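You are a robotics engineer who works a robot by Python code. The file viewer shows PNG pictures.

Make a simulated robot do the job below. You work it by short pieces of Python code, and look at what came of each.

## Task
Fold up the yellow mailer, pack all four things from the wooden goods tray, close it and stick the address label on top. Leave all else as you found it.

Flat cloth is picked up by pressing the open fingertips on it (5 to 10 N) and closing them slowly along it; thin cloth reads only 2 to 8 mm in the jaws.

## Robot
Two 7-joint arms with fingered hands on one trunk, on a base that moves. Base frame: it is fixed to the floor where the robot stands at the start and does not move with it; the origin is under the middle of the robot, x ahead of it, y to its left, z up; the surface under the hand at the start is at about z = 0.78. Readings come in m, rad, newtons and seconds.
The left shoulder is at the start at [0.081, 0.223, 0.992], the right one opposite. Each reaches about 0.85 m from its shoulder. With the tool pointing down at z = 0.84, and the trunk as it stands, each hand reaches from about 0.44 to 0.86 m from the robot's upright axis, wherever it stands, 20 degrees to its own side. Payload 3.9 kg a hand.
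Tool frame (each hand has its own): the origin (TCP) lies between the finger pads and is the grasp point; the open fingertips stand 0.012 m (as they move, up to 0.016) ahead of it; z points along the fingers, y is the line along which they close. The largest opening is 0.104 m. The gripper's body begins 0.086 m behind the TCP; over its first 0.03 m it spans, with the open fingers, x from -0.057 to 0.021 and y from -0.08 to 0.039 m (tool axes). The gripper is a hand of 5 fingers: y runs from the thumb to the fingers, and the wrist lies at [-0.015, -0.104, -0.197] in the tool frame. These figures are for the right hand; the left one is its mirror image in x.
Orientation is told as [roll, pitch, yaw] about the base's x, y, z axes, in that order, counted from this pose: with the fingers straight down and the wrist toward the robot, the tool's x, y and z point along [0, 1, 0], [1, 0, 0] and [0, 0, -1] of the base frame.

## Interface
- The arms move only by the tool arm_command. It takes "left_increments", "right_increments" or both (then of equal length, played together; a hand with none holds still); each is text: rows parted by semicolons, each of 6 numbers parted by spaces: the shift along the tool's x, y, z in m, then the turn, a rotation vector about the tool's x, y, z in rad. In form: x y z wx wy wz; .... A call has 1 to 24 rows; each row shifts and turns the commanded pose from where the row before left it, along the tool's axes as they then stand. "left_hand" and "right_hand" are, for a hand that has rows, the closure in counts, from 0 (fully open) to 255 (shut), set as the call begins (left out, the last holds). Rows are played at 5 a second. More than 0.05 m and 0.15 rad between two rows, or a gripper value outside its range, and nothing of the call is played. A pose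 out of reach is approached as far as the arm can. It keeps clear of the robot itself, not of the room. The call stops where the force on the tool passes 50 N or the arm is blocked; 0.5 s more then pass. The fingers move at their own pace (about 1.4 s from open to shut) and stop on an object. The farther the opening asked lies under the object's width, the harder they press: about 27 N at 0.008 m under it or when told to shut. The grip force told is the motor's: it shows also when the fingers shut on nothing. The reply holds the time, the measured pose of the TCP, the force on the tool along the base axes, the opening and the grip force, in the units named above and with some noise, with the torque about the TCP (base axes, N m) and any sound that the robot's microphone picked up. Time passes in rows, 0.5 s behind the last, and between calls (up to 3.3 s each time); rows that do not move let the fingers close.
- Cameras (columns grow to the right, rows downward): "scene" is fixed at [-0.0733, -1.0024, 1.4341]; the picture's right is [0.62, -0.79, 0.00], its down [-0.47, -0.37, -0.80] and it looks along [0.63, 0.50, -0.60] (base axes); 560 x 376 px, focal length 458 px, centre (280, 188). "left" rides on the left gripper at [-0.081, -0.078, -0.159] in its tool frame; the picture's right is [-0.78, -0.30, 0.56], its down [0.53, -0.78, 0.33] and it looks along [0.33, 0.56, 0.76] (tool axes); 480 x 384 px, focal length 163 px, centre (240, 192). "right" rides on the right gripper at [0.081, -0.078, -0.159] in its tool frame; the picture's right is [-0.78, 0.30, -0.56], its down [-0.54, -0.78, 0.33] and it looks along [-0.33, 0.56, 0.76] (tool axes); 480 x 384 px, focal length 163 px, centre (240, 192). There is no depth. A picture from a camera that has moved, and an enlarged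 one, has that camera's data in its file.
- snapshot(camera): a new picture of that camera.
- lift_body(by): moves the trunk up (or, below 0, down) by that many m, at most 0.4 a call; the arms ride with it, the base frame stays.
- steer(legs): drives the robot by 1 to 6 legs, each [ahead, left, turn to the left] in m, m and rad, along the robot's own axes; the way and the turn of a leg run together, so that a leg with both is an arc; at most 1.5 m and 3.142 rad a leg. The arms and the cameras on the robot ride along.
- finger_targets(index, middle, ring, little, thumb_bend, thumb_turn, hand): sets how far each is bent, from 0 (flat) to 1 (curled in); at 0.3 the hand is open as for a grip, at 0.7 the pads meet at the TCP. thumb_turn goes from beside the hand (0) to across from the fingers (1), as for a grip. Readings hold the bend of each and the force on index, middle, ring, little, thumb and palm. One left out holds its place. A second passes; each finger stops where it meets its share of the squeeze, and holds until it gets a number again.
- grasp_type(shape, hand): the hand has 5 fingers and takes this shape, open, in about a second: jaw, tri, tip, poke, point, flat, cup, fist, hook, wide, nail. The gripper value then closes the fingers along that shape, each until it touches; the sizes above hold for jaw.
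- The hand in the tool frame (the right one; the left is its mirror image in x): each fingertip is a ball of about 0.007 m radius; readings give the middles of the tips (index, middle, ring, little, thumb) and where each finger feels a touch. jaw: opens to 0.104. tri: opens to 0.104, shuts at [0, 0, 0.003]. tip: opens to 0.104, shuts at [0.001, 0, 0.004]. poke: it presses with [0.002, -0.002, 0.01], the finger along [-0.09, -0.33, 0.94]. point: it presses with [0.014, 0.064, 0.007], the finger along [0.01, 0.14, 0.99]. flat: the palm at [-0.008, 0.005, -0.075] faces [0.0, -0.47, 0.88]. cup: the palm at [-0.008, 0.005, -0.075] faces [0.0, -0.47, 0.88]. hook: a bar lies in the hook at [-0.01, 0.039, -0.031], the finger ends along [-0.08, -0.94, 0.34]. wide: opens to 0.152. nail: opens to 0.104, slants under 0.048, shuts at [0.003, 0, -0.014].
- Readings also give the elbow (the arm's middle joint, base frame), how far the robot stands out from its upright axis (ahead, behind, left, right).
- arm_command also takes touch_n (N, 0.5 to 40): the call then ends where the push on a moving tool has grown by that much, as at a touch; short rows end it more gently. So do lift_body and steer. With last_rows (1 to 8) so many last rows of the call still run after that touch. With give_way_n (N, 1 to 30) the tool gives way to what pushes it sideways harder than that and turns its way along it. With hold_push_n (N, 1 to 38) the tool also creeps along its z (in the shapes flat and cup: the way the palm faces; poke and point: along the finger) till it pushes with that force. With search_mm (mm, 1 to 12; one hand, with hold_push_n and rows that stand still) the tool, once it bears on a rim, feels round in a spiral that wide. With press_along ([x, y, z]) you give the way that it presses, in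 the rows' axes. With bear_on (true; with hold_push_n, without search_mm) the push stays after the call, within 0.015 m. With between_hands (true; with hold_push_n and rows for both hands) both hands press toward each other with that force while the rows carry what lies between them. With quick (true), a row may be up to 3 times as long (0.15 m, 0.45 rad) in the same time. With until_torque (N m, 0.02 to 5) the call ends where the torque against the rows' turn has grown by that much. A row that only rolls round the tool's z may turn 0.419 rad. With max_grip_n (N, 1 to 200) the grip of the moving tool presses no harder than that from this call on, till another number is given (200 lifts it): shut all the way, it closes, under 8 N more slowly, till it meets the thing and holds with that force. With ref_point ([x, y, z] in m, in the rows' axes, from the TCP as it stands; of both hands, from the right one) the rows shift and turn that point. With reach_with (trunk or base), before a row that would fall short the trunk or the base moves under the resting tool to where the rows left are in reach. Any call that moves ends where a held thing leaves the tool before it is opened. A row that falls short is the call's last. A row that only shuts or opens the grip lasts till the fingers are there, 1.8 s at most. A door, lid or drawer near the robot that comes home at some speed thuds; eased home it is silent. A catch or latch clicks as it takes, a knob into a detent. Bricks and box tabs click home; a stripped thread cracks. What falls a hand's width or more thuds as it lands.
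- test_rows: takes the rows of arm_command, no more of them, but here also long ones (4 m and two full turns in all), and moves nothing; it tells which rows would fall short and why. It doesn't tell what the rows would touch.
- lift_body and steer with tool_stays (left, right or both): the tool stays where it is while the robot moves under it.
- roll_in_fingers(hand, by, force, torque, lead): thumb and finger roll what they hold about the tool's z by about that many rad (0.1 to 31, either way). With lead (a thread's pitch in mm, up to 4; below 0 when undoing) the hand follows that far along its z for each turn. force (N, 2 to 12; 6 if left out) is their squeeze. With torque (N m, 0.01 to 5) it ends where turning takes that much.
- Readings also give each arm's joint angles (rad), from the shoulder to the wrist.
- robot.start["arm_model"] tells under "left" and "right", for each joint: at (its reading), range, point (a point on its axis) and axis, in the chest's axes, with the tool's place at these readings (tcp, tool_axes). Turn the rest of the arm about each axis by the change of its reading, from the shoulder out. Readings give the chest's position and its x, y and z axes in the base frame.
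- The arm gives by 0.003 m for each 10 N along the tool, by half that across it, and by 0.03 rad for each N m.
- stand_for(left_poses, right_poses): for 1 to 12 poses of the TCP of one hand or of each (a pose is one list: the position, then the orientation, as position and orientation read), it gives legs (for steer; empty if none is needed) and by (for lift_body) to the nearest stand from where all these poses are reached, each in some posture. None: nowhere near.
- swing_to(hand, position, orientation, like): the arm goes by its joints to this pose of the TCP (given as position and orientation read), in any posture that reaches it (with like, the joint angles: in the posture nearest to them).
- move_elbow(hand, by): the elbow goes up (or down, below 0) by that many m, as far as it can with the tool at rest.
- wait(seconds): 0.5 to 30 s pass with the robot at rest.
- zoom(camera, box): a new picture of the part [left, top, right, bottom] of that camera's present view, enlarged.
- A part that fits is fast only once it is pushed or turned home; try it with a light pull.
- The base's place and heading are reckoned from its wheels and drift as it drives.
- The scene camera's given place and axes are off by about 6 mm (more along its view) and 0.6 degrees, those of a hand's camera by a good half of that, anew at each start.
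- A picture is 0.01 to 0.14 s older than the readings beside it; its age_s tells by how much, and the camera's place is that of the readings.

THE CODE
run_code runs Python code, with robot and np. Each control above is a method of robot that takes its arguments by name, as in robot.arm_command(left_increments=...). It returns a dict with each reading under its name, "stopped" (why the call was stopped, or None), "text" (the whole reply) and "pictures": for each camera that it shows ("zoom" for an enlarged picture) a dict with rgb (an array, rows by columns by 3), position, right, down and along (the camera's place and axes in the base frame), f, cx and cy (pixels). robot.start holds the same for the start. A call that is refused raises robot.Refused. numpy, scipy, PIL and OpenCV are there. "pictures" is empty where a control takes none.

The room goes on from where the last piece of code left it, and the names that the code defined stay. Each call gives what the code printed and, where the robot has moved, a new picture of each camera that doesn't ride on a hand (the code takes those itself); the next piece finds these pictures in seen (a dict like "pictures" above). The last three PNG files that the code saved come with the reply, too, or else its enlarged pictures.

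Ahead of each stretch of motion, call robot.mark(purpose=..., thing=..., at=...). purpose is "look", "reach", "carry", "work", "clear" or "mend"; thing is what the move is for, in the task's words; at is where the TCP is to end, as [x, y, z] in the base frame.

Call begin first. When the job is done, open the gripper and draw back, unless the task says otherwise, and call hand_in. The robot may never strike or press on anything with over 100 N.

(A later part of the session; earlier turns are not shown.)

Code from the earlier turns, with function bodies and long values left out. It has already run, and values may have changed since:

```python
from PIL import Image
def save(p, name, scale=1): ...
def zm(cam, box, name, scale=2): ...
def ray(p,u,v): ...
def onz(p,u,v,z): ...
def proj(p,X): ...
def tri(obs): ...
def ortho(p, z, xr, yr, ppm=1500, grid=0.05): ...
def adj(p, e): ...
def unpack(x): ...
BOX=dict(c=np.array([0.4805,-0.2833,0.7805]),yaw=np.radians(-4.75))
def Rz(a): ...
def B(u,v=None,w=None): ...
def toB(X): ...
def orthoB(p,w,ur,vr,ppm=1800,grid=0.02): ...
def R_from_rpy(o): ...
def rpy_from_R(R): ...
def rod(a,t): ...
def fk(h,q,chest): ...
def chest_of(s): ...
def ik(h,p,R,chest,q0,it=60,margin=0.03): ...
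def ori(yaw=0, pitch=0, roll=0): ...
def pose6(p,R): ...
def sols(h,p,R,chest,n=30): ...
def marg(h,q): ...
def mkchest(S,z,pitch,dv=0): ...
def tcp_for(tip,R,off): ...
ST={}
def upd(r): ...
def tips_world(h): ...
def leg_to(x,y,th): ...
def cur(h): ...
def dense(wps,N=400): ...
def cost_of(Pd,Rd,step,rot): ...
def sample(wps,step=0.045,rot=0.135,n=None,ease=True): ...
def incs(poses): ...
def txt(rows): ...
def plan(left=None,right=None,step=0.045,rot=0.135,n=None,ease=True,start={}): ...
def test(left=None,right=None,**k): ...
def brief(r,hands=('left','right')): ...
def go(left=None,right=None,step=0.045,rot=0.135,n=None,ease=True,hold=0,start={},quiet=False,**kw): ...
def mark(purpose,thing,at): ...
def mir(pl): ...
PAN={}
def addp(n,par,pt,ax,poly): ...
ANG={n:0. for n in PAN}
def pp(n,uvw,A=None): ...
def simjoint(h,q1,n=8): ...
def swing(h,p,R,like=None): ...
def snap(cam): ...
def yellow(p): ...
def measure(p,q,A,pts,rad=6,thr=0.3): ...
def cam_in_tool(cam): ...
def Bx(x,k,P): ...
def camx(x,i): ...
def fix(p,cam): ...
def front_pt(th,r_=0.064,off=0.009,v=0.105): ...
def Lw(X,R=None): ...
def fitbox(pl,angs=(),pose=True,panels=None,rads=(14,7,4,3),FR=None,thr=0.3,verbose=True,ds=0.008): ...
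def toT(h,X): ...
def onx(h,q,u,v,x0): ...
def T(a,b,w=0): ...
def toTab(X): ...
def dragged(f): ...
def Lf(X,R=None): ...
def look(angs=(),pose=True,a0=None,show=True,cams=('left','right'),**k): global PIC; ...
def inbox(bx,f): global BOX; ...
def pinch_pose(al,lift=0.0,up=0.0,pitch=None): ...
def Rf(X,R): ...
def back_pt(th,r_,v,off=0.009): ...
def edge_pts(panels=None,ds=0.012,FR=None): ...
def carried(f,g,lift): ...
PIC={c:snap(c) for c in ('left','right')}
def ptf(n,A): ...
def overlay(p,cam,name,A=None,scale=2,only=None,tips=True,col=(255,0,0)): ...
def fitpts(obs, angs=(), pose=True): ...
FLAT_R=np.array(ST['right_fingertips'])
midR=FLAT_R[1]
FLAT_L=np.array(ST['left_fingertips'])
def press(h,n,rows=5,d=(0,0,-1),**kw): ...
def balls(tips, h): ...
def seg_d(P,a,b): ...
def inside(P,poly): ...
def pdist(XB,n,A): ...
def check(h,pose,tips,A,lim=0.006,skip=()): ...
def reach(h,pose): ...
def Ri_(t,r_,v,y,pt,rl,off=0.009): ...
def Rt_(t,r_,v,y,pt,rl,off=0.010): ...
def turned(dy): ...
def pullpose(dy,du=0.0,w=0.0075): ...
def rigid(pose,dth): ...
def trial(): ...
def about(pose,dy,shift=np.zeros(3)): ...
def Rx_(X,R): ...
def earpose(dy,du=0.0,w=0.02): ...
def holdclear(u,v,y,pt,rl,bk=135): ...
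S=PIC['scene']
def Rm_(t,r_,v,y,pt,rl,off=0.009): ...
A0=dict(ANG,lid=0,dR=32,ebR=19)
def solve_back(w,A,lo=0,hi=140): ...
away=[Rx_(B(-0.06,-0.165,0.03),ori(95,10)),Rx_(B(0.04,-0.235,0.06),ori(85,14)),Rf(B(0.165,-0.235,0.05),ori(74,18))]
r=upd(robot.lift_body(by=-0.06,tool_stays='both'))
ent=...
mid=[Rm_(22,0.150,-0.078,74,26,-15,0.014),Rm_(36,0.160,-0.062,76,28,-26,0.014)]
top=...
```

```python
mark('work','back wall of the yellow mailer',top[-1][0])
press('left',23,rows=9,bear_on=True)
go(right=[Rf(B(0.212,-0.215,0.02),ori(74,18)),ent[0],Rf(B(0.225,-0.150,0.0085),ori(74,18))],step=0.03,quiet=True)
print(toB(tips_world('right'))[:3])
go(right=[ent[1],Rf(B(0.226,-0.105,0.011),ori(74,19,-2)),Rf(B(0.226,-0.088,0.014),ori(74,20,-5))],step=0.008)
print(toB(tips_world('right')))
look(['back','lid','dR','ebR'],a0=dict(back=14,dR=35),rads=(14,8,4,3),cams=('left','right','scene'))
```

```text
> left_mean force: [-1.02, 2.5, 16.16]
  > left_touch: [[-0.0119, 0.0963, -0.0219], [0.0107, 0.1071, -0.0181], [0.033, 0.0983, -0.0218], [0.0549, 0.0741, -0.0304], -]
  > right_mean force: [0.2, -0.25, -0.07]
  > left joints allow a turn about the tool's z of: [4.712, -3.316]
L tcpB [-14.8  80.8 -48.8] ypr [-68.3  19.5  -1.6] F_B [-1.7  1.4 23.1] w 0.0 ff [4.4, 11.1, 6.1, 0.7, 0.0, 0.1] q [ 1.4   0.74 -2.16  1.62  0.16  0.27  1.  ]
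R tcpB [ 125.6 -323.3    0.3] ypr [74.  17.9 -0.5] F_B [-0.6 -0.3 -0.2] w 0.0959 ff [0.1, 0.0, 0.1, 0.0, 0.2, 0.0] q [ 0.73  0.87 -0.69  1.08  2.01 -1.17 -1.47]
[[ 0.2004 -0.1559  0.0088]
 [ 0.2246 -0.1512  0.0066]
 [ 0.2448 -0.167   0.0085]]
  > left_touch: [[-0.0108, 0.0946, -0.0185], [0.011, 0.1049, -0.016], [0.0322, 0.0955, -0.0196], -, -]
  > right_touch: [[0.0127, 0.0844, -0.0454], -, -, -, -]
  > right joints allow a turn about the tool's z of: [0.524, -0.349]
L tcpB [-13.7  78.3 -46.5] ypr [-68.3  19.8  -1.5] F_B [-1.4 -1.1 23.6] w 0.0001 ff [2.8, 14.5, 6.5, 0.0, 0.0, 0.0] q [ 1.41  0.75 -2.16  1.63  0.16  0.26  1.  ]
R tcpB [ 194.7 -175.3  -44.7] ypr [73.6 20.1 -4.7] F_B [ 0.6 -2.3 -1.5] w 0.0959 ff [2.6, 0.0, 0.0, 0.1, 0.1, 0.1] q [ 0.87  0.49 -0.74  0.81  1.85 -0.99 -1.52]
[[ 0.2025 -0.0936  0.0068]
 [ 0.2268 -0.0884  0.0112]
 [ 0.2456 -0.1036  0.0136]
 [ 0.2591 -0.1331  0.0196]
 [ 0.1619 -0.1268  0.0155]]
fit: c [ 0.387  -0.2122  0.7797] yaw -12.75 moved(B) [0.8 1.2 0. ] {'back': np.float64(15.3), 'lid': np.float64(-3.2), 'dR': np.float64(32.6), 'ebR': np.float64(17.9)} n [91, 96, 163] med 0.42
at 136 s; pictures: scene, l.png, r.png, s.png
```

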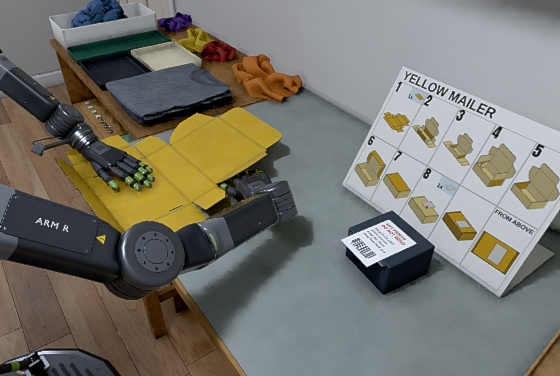

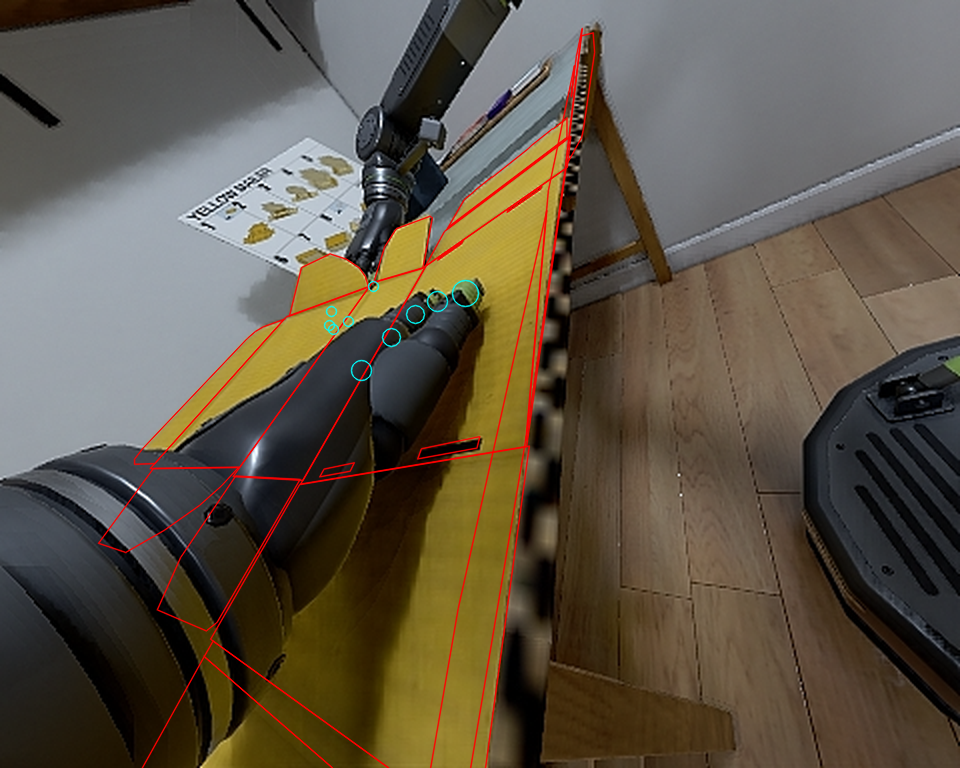

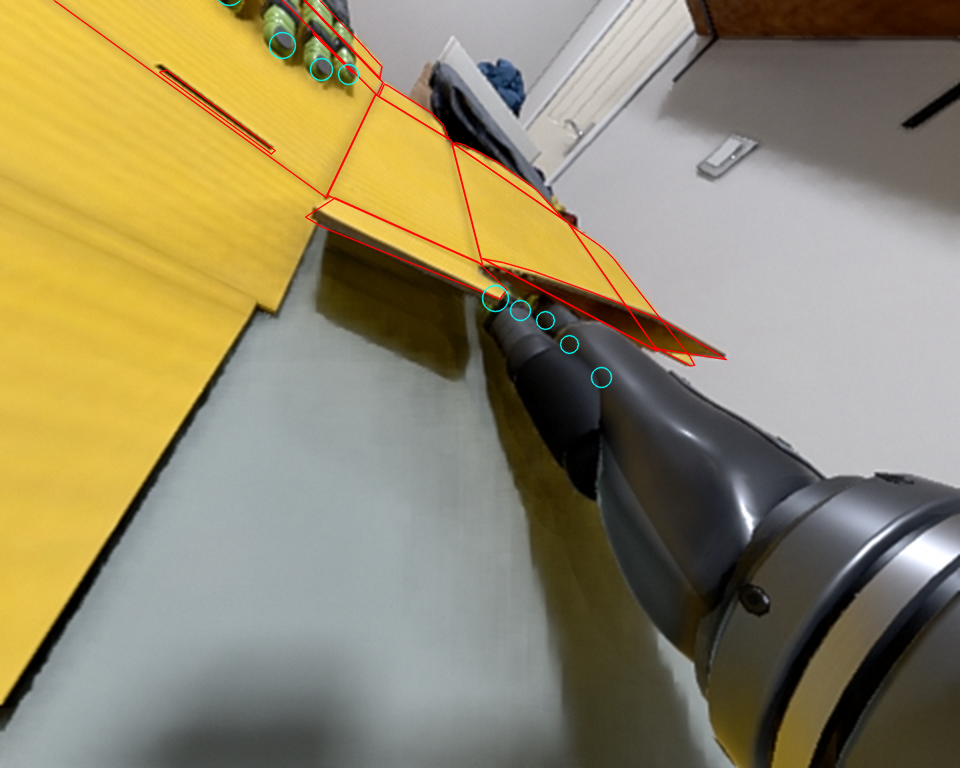

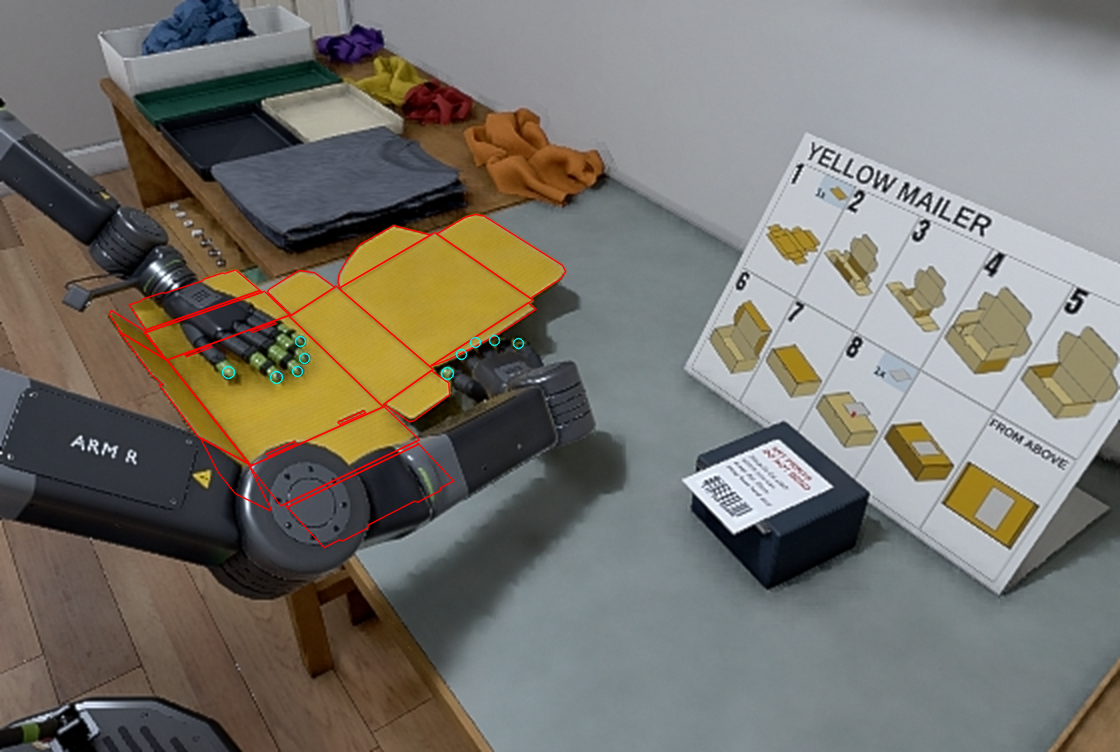

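```python
import inspect
look(angs=(),pose=False)
save(snap('scene'),'s.png') if False else None
print(toB(tips_world('right')),toB(tips_world('left')))
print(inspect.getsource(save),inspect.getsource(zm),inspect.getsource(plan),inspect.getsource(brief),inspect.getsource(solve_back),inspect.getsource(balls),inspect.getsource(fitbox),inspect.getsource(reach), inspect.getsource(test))
Image.fromarray(np.asarray(snap('scene')['rgb']).astype(np.uint8)).resize((1120,752),Image.LANCZOS).save('s.png')
```

```text
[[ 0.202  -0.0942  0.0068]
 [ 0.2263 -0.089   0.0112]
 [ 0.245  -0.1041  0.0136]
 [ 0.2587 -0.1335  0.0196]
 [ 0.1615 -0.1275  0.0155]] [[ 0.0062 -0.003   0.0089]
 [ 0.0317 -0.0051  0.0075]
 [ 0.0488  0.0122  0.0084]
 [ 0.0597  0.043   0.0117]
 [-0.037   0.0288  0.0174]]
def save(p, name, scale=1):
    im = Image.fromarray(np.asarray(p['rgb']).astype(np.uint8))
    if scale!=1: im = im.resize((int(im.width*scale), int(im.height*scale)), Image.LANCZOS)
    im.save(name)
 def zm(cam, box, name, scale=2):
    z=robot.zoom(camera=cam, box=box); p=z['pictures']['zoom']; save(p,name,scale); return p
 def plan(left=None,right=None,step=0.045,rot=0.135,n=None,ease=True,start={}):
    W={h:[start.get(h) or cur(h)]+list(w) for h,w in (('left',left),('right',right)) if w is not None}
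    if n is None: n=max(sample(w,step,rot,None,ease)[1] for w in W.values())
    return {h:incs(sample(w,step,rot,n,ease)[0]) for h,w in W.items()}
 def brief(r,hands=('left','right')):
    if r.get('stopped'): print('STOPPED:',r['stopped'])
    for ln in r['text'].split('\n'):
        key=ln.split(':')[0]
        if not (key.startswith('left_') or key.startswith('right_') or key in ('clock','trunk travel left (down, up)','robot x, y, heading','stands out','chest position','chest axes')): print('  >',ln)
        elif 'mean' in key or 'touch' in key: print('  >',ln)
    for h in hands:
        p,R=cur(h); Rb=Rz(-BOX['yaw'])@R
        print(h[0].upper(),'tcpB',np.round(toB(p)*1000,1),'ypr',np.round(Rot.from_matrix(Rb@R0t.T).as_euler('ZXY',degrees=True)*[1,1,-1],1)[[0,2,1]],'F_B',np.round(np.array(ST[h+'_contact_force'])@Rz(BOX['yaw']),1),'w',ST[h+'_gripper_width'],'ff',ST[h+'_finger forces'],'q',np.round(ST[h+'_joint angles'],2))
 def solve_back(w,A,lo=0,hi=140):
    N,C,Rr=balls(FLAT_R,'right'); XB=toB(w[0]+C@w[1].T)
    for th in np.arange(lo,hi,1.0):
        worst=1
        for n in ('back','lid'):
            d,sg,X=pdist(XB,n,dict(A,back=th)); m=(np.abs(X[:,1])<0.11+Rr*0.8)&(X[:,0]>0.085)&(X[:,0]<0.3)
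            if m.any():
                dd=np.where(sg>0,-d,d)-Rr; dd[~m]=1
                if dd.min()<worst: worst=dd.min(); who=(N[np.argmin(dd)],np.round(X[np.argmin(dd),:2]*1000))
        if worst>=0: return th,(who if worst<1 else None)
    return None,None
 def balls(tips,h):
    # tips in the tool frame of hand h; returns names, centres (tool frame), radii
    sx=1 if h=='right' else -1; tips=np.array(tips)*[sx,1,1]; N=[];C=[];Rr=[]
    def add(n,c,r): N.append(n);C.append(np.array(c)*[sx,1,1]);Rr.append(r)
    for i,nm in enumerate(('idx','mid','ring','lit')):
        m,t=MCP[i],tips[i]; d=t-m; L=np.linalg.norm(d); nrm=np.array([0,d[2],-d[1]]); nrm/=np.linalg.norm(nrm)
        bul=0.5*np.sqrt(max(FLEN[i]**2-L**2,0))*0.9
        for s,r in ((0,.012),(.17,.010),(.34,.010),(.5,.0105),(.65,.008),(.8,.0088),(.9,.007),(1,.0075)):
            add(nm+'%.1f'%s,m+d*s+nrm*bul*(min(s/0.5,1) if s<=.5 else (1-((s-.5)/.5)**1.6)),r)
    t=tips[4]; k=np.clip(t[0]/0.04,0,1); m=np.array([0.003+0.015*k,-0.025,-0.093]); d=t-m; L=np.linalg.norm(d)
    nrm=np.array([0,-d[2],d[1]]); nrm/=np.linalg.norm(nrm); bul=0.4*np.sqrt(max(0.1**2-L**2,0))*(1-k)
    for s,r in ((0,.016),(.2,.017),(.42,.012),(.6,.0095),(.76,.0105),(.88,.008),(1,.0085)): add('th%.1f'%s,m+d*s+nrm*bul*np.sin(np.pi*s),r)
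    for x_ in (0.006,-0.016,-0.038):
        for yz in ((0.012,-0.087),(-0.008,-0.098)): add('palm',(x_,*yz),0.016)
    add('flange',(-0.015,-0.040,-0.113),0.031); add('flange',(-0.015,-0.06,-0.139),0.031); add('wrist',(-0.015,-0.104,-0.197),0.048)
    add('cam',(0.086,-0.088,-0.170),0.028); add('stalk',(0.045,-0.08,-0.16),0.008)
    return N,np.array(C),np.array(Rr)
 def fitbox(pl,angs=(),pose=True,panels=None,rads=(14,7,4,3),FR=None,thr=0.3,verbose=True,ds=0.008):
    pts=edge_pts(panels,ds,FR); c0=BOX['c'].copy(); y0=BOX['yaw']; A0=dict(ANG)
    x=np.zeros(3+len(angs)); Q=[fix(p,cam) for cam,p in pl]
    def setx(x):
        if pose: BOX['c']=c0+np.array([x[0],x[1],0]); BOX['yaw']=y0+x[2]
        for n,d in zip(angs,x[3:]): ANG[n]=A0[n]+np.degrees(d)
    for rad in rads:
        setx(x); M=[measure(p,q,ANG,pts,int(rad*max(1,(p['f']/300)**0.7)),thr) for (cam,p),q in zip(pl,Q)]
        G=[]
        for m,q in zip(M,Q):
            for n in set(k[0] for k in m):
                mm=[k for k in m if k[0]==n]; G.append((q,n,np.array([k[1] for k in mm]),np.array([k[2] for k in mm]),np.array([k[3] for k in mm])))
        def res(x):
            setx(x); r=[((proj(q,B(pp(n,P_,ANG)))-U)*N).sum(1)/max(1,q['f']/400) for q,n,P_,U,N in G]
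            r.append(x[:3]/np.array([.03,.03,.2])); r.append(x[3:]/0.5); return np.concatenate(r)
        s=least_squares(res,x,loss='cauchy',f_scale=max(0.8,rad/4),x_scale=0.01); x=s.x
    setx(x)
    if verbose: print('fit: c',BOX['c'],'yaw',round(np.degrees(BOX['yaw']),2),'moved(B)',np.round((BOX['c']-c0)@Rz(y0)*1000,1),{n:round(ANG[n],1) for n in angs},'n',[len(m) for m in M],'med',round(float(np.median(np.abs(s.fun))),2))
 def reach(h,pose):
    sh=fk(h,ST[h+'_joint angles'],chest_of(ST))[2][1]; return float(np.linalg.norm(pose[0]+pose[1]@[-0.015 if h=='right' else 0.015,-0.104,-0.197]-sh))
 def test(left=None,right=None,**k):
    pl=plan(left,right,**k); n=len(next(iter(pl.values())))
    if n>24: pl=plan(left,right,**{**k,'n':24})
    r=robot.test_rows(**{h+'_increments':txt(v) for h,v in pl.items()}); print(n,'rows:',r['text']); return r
at 136 s; pictures: l.png, r.png, s.png
```

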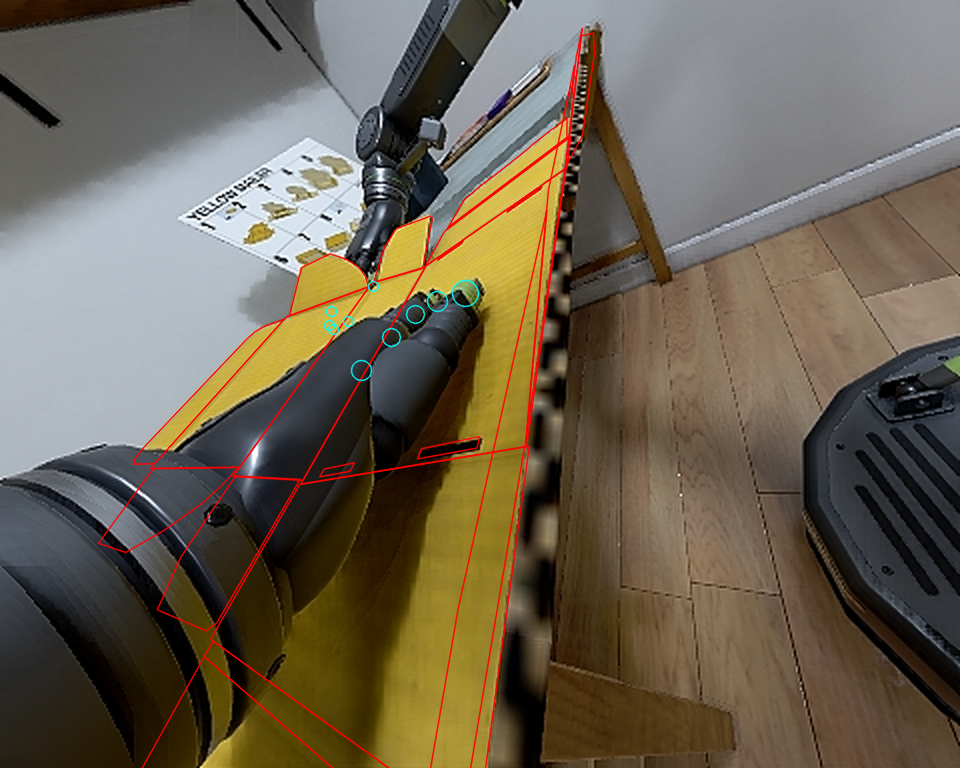

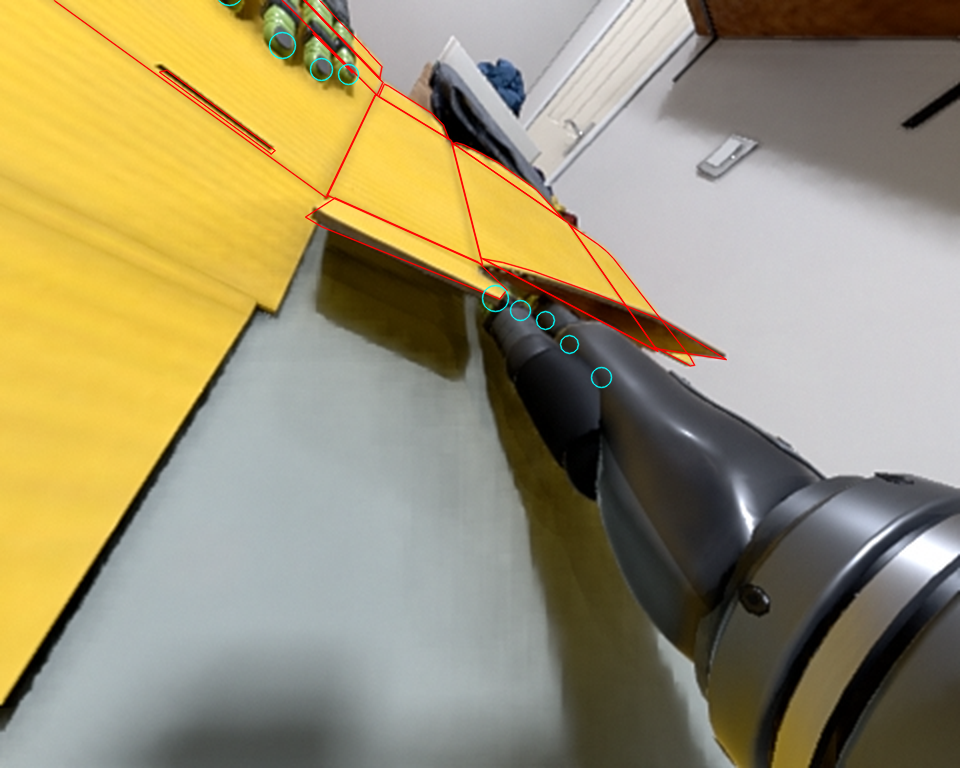

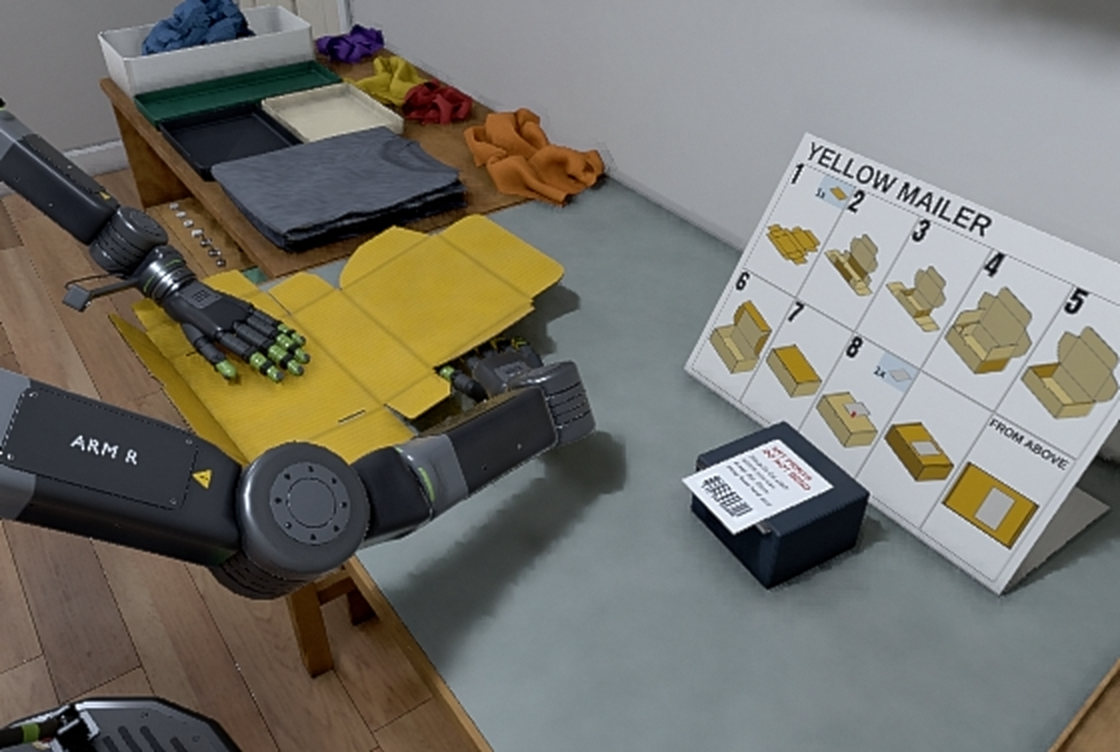

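```python
mark('work','back wall',top[0][0])
r=go(right=mid+top[:1],step=0.012,rot=0.06,hold=2)
look(angs=('back','lid','dR','ebR'),pose=True,a0=dict(back=58))
save(snap('scene'),'s.png',2)
print(toB(tips_world('right')))
```

```text
> left_mean force: [-1.15, -0.31, 23.02]
  > left_touch: [[-0.0126, 0.0944, -0.0192], [0.0106, 0.1044, -0.0161], [0.0328, 0.0954, -0.0205], -, -]
  > right_mean force: [2.08, -1.15, -1.9]
  > right_touch: [-, -, -, -, [0.0411, 0.0476, -0.0582]]
  > right joints allow a turn about the tool's z of: [0.524, -2.094]
L tcpB [-14.5  77.2 -46.5] ypr [-68.3  19.6  -1.6] F_B [-0.8  0.4 23.2] w 0.0001 ff [0.9, 16.7, 4.8, 0.0, 0.0, 0.0] q [ 1.42  0.74 -2.16  1.63  0.16  0.26  1.  ]
R tcpB [ 198.1 -134.1   40.2] ypr [ 78.2  25.9 -22.3] F_B [ 2.1 -1.2 -1.4] w 0.0959 ff [0.0, 0.0, 0.1, 0.0, 2.4, 0.1] q [ 0.82  0.58 -0.72  1.2   1.81 -0.85 -1.55]
fit: c [ 0.3859 -0.2114  0.7797] yaw -13.03 moved(B) [-1.3  0.5  0. ] {'back': np.float64(58.2), 'lid': np.float64(3.3), 'dR': np.float64(27.5), 'ebR': np.float64(17.5)} n [83, 102] med 0.59
[[ 0.1808 -0.0527  0.0949]
 [ 0.2033 -0.0462  0.1037]
 [ 0.2219 -0.0595  0.1119]
 [ 0.236  -0.0876  0.1217]
 [ 0.145  -0.0911  0.0872]]
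at 139 s; pictures: scene, l.png, r.png, s.png
```

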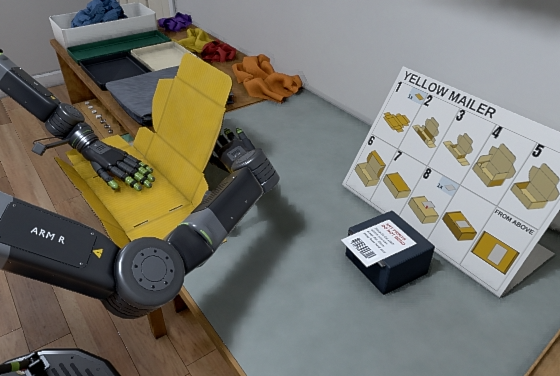

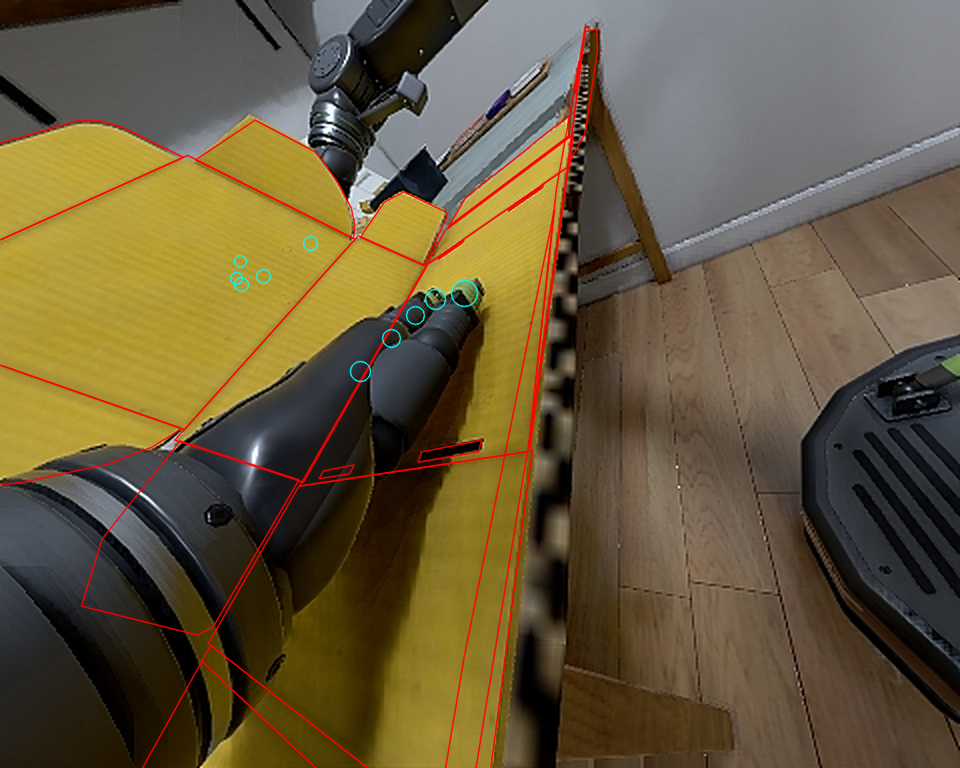

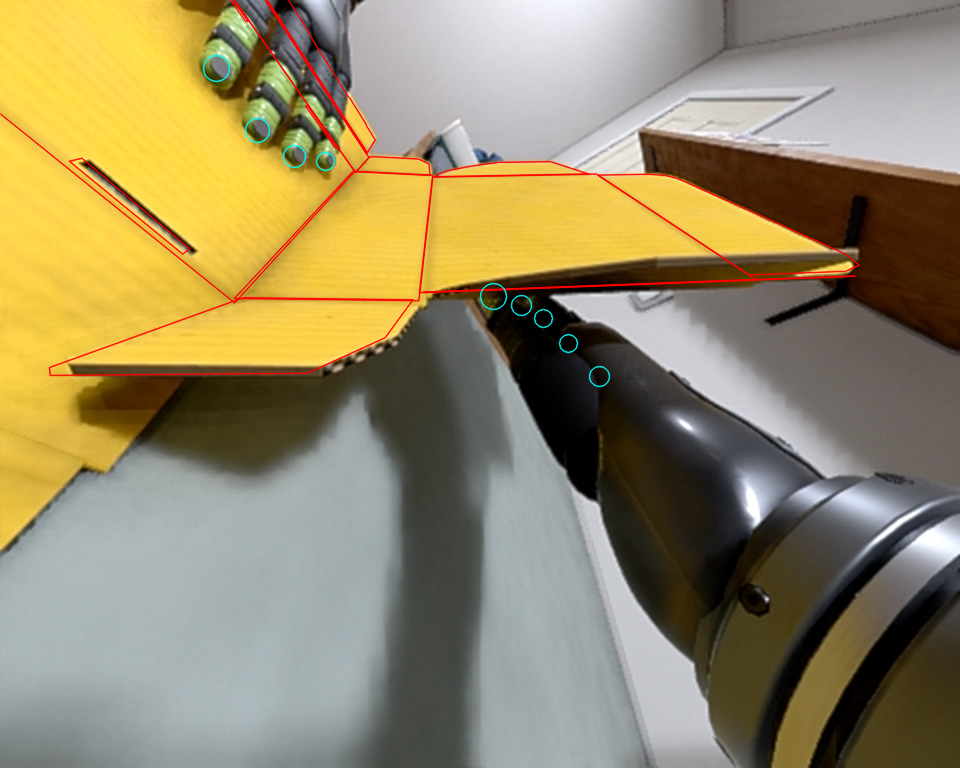

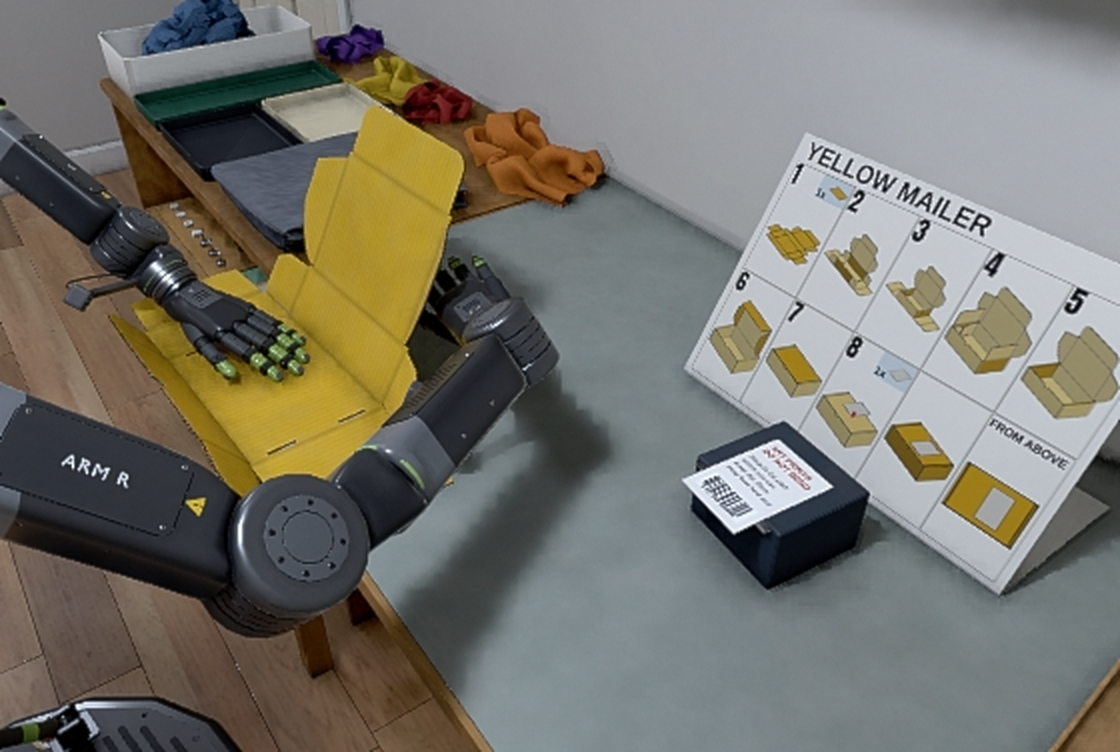

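```python
mark('work','back wall',top[2][0])
r=go(right=top[1:3],step=0.015,rot=0.06,hold=2)
look(angs=('back','lid','dR','ebR'),pose=True,a0=dict(back=112))
save(snap('scene'),'s.png',2)
print(toB(tips_world('right')))
for th in (120,126,130,134,138): print(th,check('left',cur('left'),ST['left_finger tips'] if 'left_finger tips' in ST else FLAT_L,dict(ANG,back=th),skip=('base',)))
```

```text
> left_mean force: [-0.78, -0.48, 24.49]
  > left_touch: [[-0.0108, 0.0947, -0.0208], [0.0118, 0.1055, -0.0171], [0.0332, 0.0964, -0.0203], -, -]
  > right_mean force: [5.58, 0.69, 1.28]
  > right_touch: [-, -, -, -, [0.0453, 0.0603, -0.0394]]
  > right joints allow a turn about the tool's z of: [3.665, -2.094]
L tcpB [-13.5  77.1 -46.5] ypr [-68.   19.9  -1.6] F_B [-0.8 -0.3 24.9] w 0.096 ff [1.7, 17.2, 5.0, 0.0, 0.1, 0.0] q [ 1.41  0.75 -2.16  1.63  0.16  0.27  1.  ]
R tcpB [  86.8 -130.2   51.3] ypr [92.2 20.1  0.7] F_B [4.9 3.2 1.8] w 0.0959 ff [0.0, 0.1, 0.0, 0.0, 6.0, 0.0] q [ 0.87  0.68 -0.85  1.36  1.9  -1.16 -1.21]
fit: c [ 0.384  -0.2076  0.7797] yaw -12.08 moved(B) [-2.7  3.3  0. ] {'back': np.float64(103.7), 'lid': np.float64(15.6), 'dR': np.float64(36.3), 'ebR': np.float64(18.7)} n [64, 100] med 0.45
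[[ 0.0745 -0.0537  0.1074]
 [ 0.0968 -0.0424  0.1063]
 [ 0.1194 -0.0512  0.1067]
 [ 0.1417 -0.0751  0.1106]
 [ 0.0485 -0.0986  0.1157]]
120 ['back:lit0.8 +2in@(101,51)', 'table:mid1.0 -9']
126 ['back:lit0.5 -2in@(117,67)', 'table:mid1.0 -9']
130 ['back:lit0.5 -4in@(117,67)', 'lid:palm +4in@(150,106)', 'ebL:palm +6in@(144,106)', 'dL:flange -1in@(207,177)', 'table:mid1.0 -9']
134 ['back:lit0.5 -7in@(118,67)', 'lid:palm -1in@(150,106)', 'ebL:palm +2in@(146,106)', 'dL:flange -9in@(207,177)', 'table:mid1.0 -9']
138 ['back:lit0.5 -10in@(118,67)', 'lid:palm -5in@(150,106)', 'ebL:palm -2in@(155,127)', 'dL:flange -16in@(207,177)', 'table:mid1.0 -9']
at 142 s; pictures: scene, l.png, r.png, s.png
```

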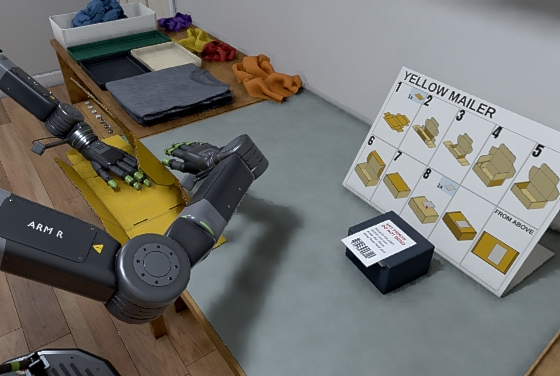

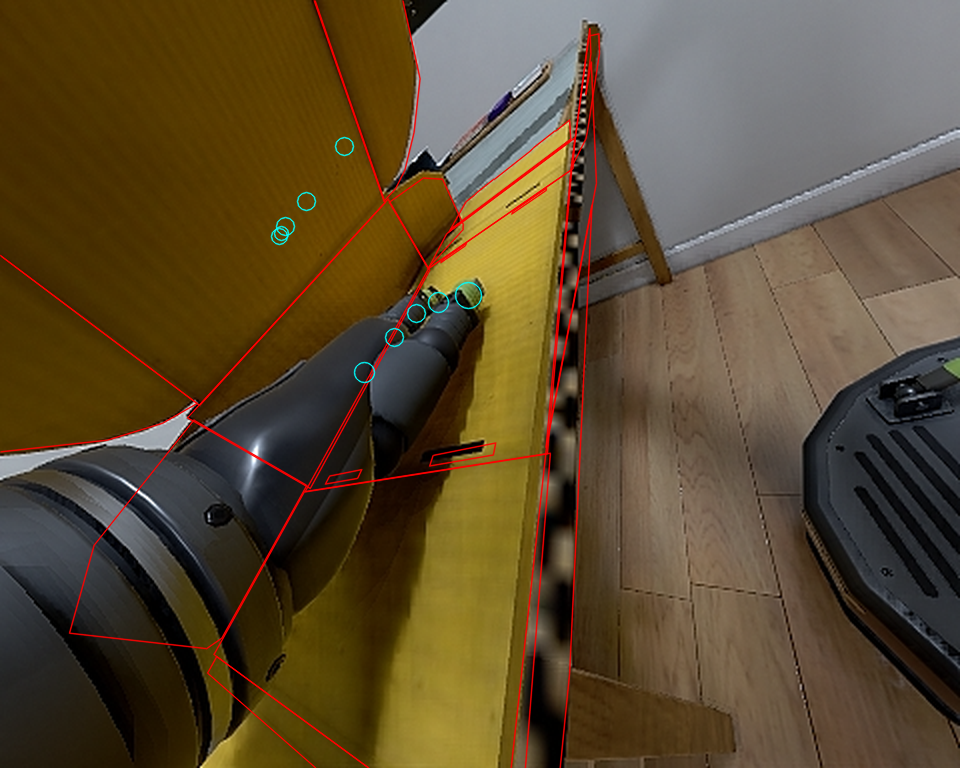

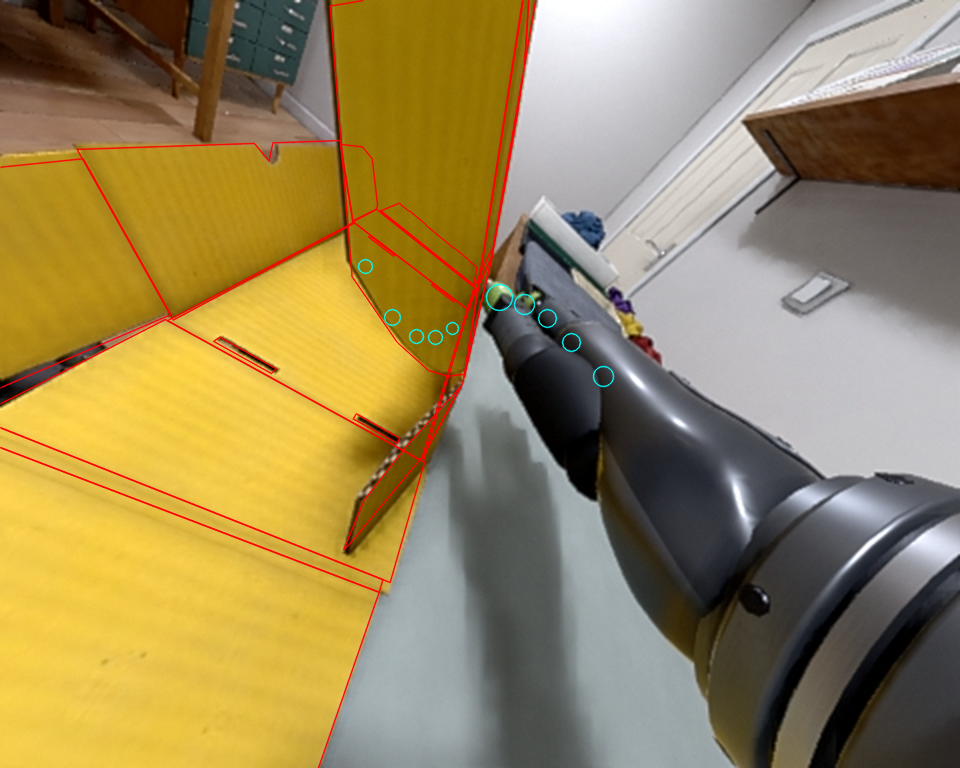

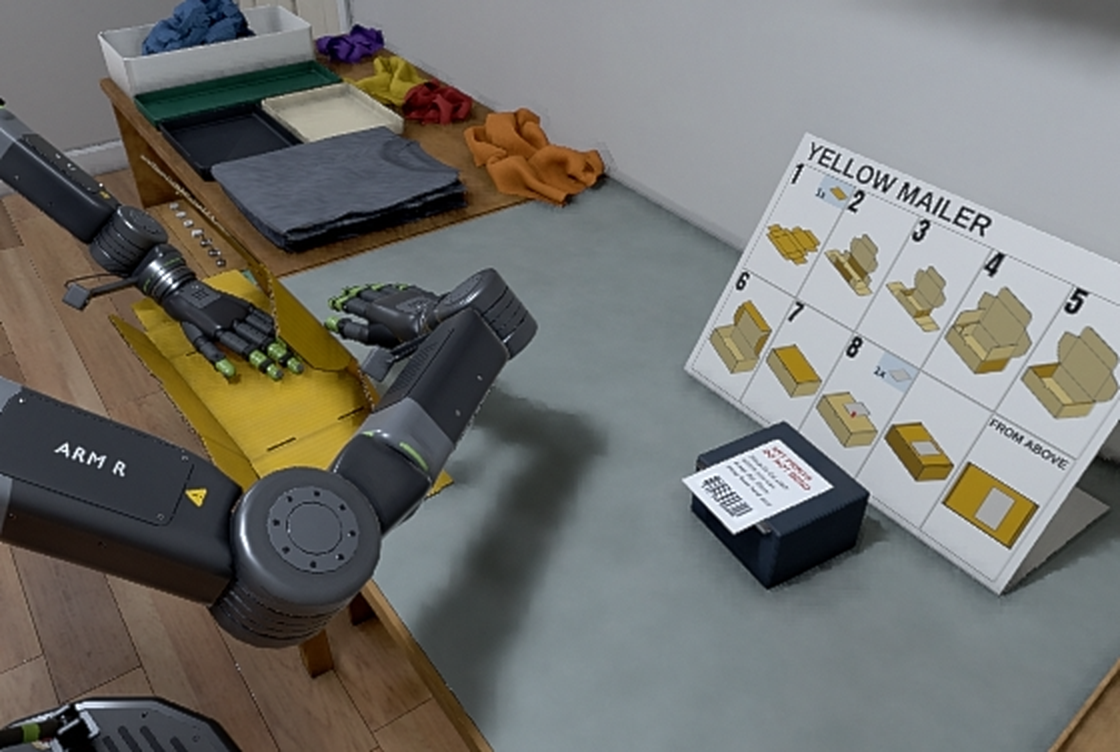

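```python
for n in PAN: print(n,PAN[n][0],np.round(np.array(PAN[n][3])[:,:2]*1000,1).tolist())
print([k for k in ST.keys()])
def tipsT(h): 
    p,R=cur(h); return (tips_world(h)-p)@R
pL,RL_=cur('left'); tipL=tips_world('left')[1]
def yawed(pose,c,deg): Q=Rz(np.radians(deg)); return (c+Q@(pose[0]-c),Q@pose[1])
for dy in (0,8,12,16):
    for th in (130,136):
        print(dy,th,check('left',yawed((pL,RL_),tipL,dy),tipsT('left'),dict(ANG,back=th,lid=8,ebR=0),skip=('base',)))
low=[Rt_(107,0.090,-0.06,92,20,0),Rt_(122,0.088,-0.06,92,20,0),Rt_(138,0.088,-0.06,92,20,0)]
for w,th in zip(low,(105,120,136)): print(th,check('right',w,FLAT_R,dict(ANG,back=th,lid=8,ebR=10),lim=0.012))
test(right=low,step=0.015)
zm('right',[130,150,290,290],'z.png',2)
```

```text
base None [[-79.0, -119.5], [-79.0, 119.5], [79.0, 119.5], [79.0, -119.5]]
front base [[-79.0, 117.0], [-152.0, 117.0], [-152.0, 10.0], [-142.0, 0.0], [-152.0, -10.0], [-152.0, -117.0], [-79.0, -117.0]]
back base [[79.0, 117.0], [151.5, 117.0], [151.5, -117.0], [79.0, -117.0]]
lid back [[151.5, 110.0], [306.0, 110.0], [306.0, -110.0], [151.5, -110.0]]
tuck lid [[306.0, 105.0], [355.0, 105.0], [368.0, 99.0], [373.5, 86.0], [373.5, -86.0], [368.0, -99.0], [355.0, -105.0], [306.0, -105.0]]
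efL front [[-82.0, 116.5], [-82.0, 188.0], [-86.0, 192.0], [-134.0, 192.0], [-146.0, 168.0], [-149.0, 116.5]]
ebL back [[82.0, 116.5], [82.0, 188.0], [86.0, 192.0], [134.0, 192.0], [146.0, 168.0], [149.0, 116.5]]
dL lid [[153.0, 110.0], [158.0, 124.0], [168.0, 138.0], [190.0, 156.0], [220.0, 173.0], [277.0, 172.5], [299.0, 110.0]]
oL base [[-80.0, 119.5], [-80.0, 194.0], [80.0, 194.0], [80.0, 119.5]]
sL oL [[-76.0, 194.0], [-76.0, 199.5], [76.0, 199.5], [76.0, 194.0]]
iL sL [[-76.0, 199.5], [-72.7, 271.3], [-57.0, 271.3], [-55.0, 274.5], [-28.0, 274.5], [-26.0, 271.3], [26.0, 271.3], [28.0, 274.5], [55.0, 274.5], [57.0, 271.3], [72.7, 271.3], [76.0, 199.5]]
efR front [[-82.0, -116.5], [-82.0, -188.0], [-86.0, -192.0], [-134.0, -192.0], [-146.0, -168.0], [-149.0, -116.5]]
ebR back [[82.0, -116.5], [82.0, -188.0], [86.0, -192.0], [134.0, -192.0], [146.0, -168.0], [149.0, -116.5]]
dR lid [[153.0, -110.0], [158.0, -124.0], [168.0, -138.0], [190.0, -156.0], [220.0, -173.0], [277.0, -172.5], [299.0, -110.0]]
oR base [[-80.0, -119.5], [-80.0, -194.0], [80.0, -194.0], [80.0, -119.5]]
sR oR [[-76.0, -194.0], [-76.0, -199.5], [76.0, -199.5], [76.0, -194.0]]
iR sR [[-76.0, -199.5], [-72.7, -271.3], [-57.0, -271.3], [-55.0, -274.5], [-28.0, -274.5], [-26.0, -271.3], [26.0, -271.3], [28.0, -274.5], [55.0, -274.5], [57.0, -271.3], [72.7, -271.3], [76.0, -199.5]]
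['stopped', 'clock', 'left_position', 'left_orientation', 'left_contact_force', 'left_wrist_torque', 'left_gripper_width', 'left_gripper_force', 'left_shape', 'left_bend', 'left_finger forces', 'left_fingertips', 'left_joint angles', 'left_elbow', 'right_position', 'right_orientation', 'right_contact_force', 'right_wrist_torque', 'right_gripper_width', 'right_gripper_force', 'right_shape', 'right_bend', 'right_finger forces', 'right_fingertips', 'right_joint angles', 'right_elbow', 'trunk travel left (down, up)', 'robot x, y, heading', 'stands out', 'chest position', 'chest axes', 'arm_model', "right joints allow a turn about the tool's z of", 'left_mean force', 'right_mean force', 'right_still pressing with', 'right_touch', "left joints allow a turn about the tool's z of", 'left_touch', 'left_still pressing with']
0 130 ['back:lit0.5 -7in@(120,66)', 'lid:palm +4in@(147,106)', 'ebL:palm +6in@(144,106)', 'dL:palm +5in@(147,106)', 'table:mid1.0 +2']
0 136 ['back:lit0.5 -11out@(121,66)', 'lid:palm -3in@(148,106)', 'ebL:palm +0in@(146,106)', 'dL:flange -6in@(204,177)', 'table:mid1.0 +2']
8 130 ['back:lit0.8 +0in@(112,52)', 'table:mid1.0 +2']
8 136 ['back:lit0.5 -4in@(128,67)', 'lid:lit0.0 +5in@(151,96)', 'dL:wrist +4in@(271,220)', 'table:mid1.0 +2']
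12 130 ['back:lit0.8 +4in@(115,53)', 'table:mid1.0 +2']
12 136 ['back:lit0.5 -1in@(132,67)', 'dL:wrist +2in@(284,211)', 'table:mid1.0 +2']
16 130 ['front:th0.0 +3in@(-104,93)', 'efL:flange +2in@(-130,152)', 'table:mid1.0 +2']
16 136 ['front:th0.0 +3in@(-104,93)', 'back:lit0.8 +3in@(119,54)', 'efL:flange +2in@(-130,152)', 'dL:wrist +5in@(296,201)', 'table:mid1.0 +2']
105 ['back:th1.0 +9out@(169,-60)', 'lid:th1.0 -0out@(168,-60)']
120 ['back:th1.0 +8out@(167,-60)', 'lid:th1.0 -1out@(166,-60)']
136 ['back:th1.0 +8out@(167,-60)', 'lid:th1.0 -1out@(166,-60)']
8 rows: every row is in reach
right fingertips at the last pose, as now bent (base frame): [[0.425, -0.233, 0.838], [0.45, -0.226, 0.837], [0.47, -0.239, 0.838], [0.488, -0.266, 0.843], [0.391, -0.272, 0.846]]
at 142 s; pictures: scene, z.png
```

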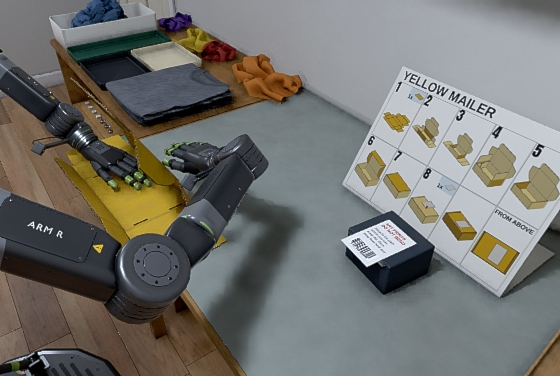

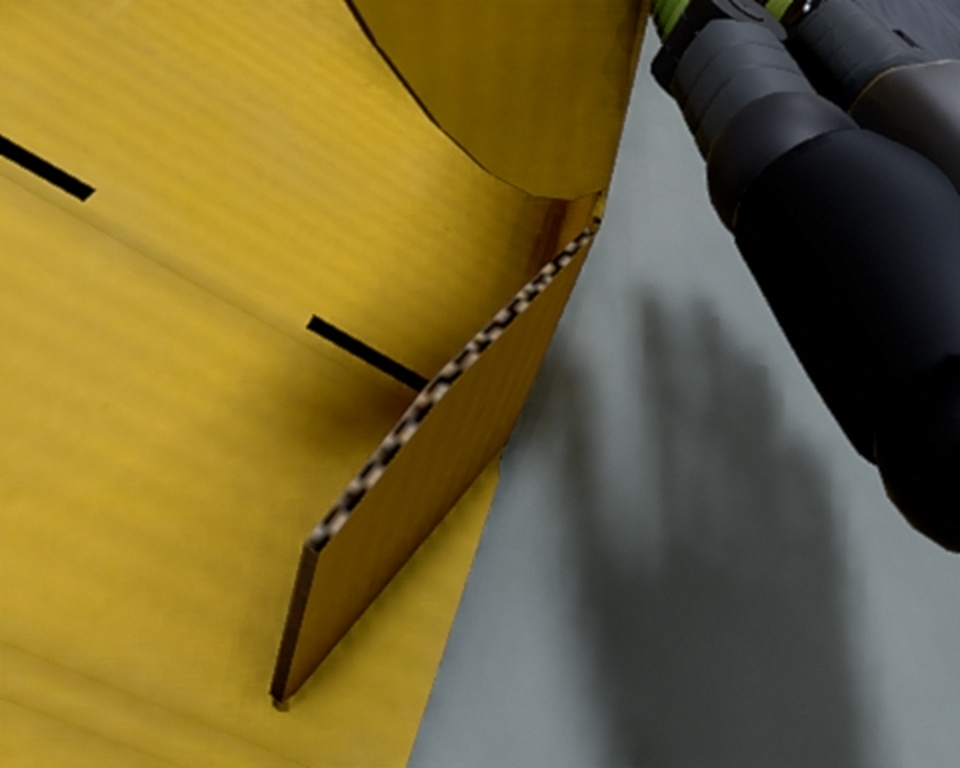

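```python
low=[Rt_(108,0.092,-0.062,92,20,0),Rt_(120,0.088,-0.055,92,20,0)]
mark('work','back wall',low[-1][0])
r=go(right=low,step=0.008,rot=0.06,hold=2)
look(angs=('back','lid','dR','ebR','bz','br'),pose=True,a0=dict(back=116,lid=10))
print(toB(tips_world('right')),toB(tips_world('left')))
zm('right',[100,130,300,330],'z.png',2)
```

```text
> left_mean force: [-1.56, 0.76, 22.09]
  > left_touch: [-, [0.0107, 0.1042, -0.0139], [0.0325, 0.0952, -0.0179], -, -]
  > right_mean force: [1.94, -1.27, 1.81]
  > right_touch: [-, -, -, -, [0.0441, 0.0602, -0.0392]]
  > right joints allow a turn about the tool's z of: [2.793, -1.92]
L tcpB [-10.4  75.4 -45.7] ypr [-68.8  19.5  -1.5] F_B [-1.3  0.4 21.9] w 0.096 ff [0.1, 16.7, 5.0, 0.0, 0.0, 0.0] q [ 1.42  0.74 -2.17  1.64  0.16  0.26  1.01]
R tcpB [ 84.1 -90.1  17.2] ypr [92.6 20.2 -0.3] F_B [ 1.6 -0.6  0.4] w 0.0959 ff [0.0, 0.0, 0.1, 0.0, 1.6, 0.1] q [ 0.85  0.57 -0.88  1.3   1.83 -1.1  -1.25]
fit: c [ 0.3841 -0.2089  0.7797] yaw -13.04 moved(B) [ 0.3 -1.3  0. ] {'back': np.float64(115.5), 'lid': np.float64(4.9), 'dR': np.float64(51.9), 'ebR': np.float64(2.3), 'bz': np.float64(-0.1), 'br': np.float64(0.4)} n [69, 63] med 0.29
[[ 0.0682 -0.0069  0.0732]
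 [ 0.0901  0.0053  0.0726]
 [ 0.1131 -0.0026  0.0733]
 [ 0.1362 -0.0256  0.0776]
 [ 0.0451 -0.0526  0.0808]] [[ 0.0091 -0.0032  0.0096]
 [ 0.0339 -0.006   0.0062]
 [ 0.051   0.0111  0.0067]
 [ 0.0627  0.0426  0.0122]
 [-0.0339  0.0278  0.0181]]
at 146 s; pictures: scene, l.png, r.png, z.png
```

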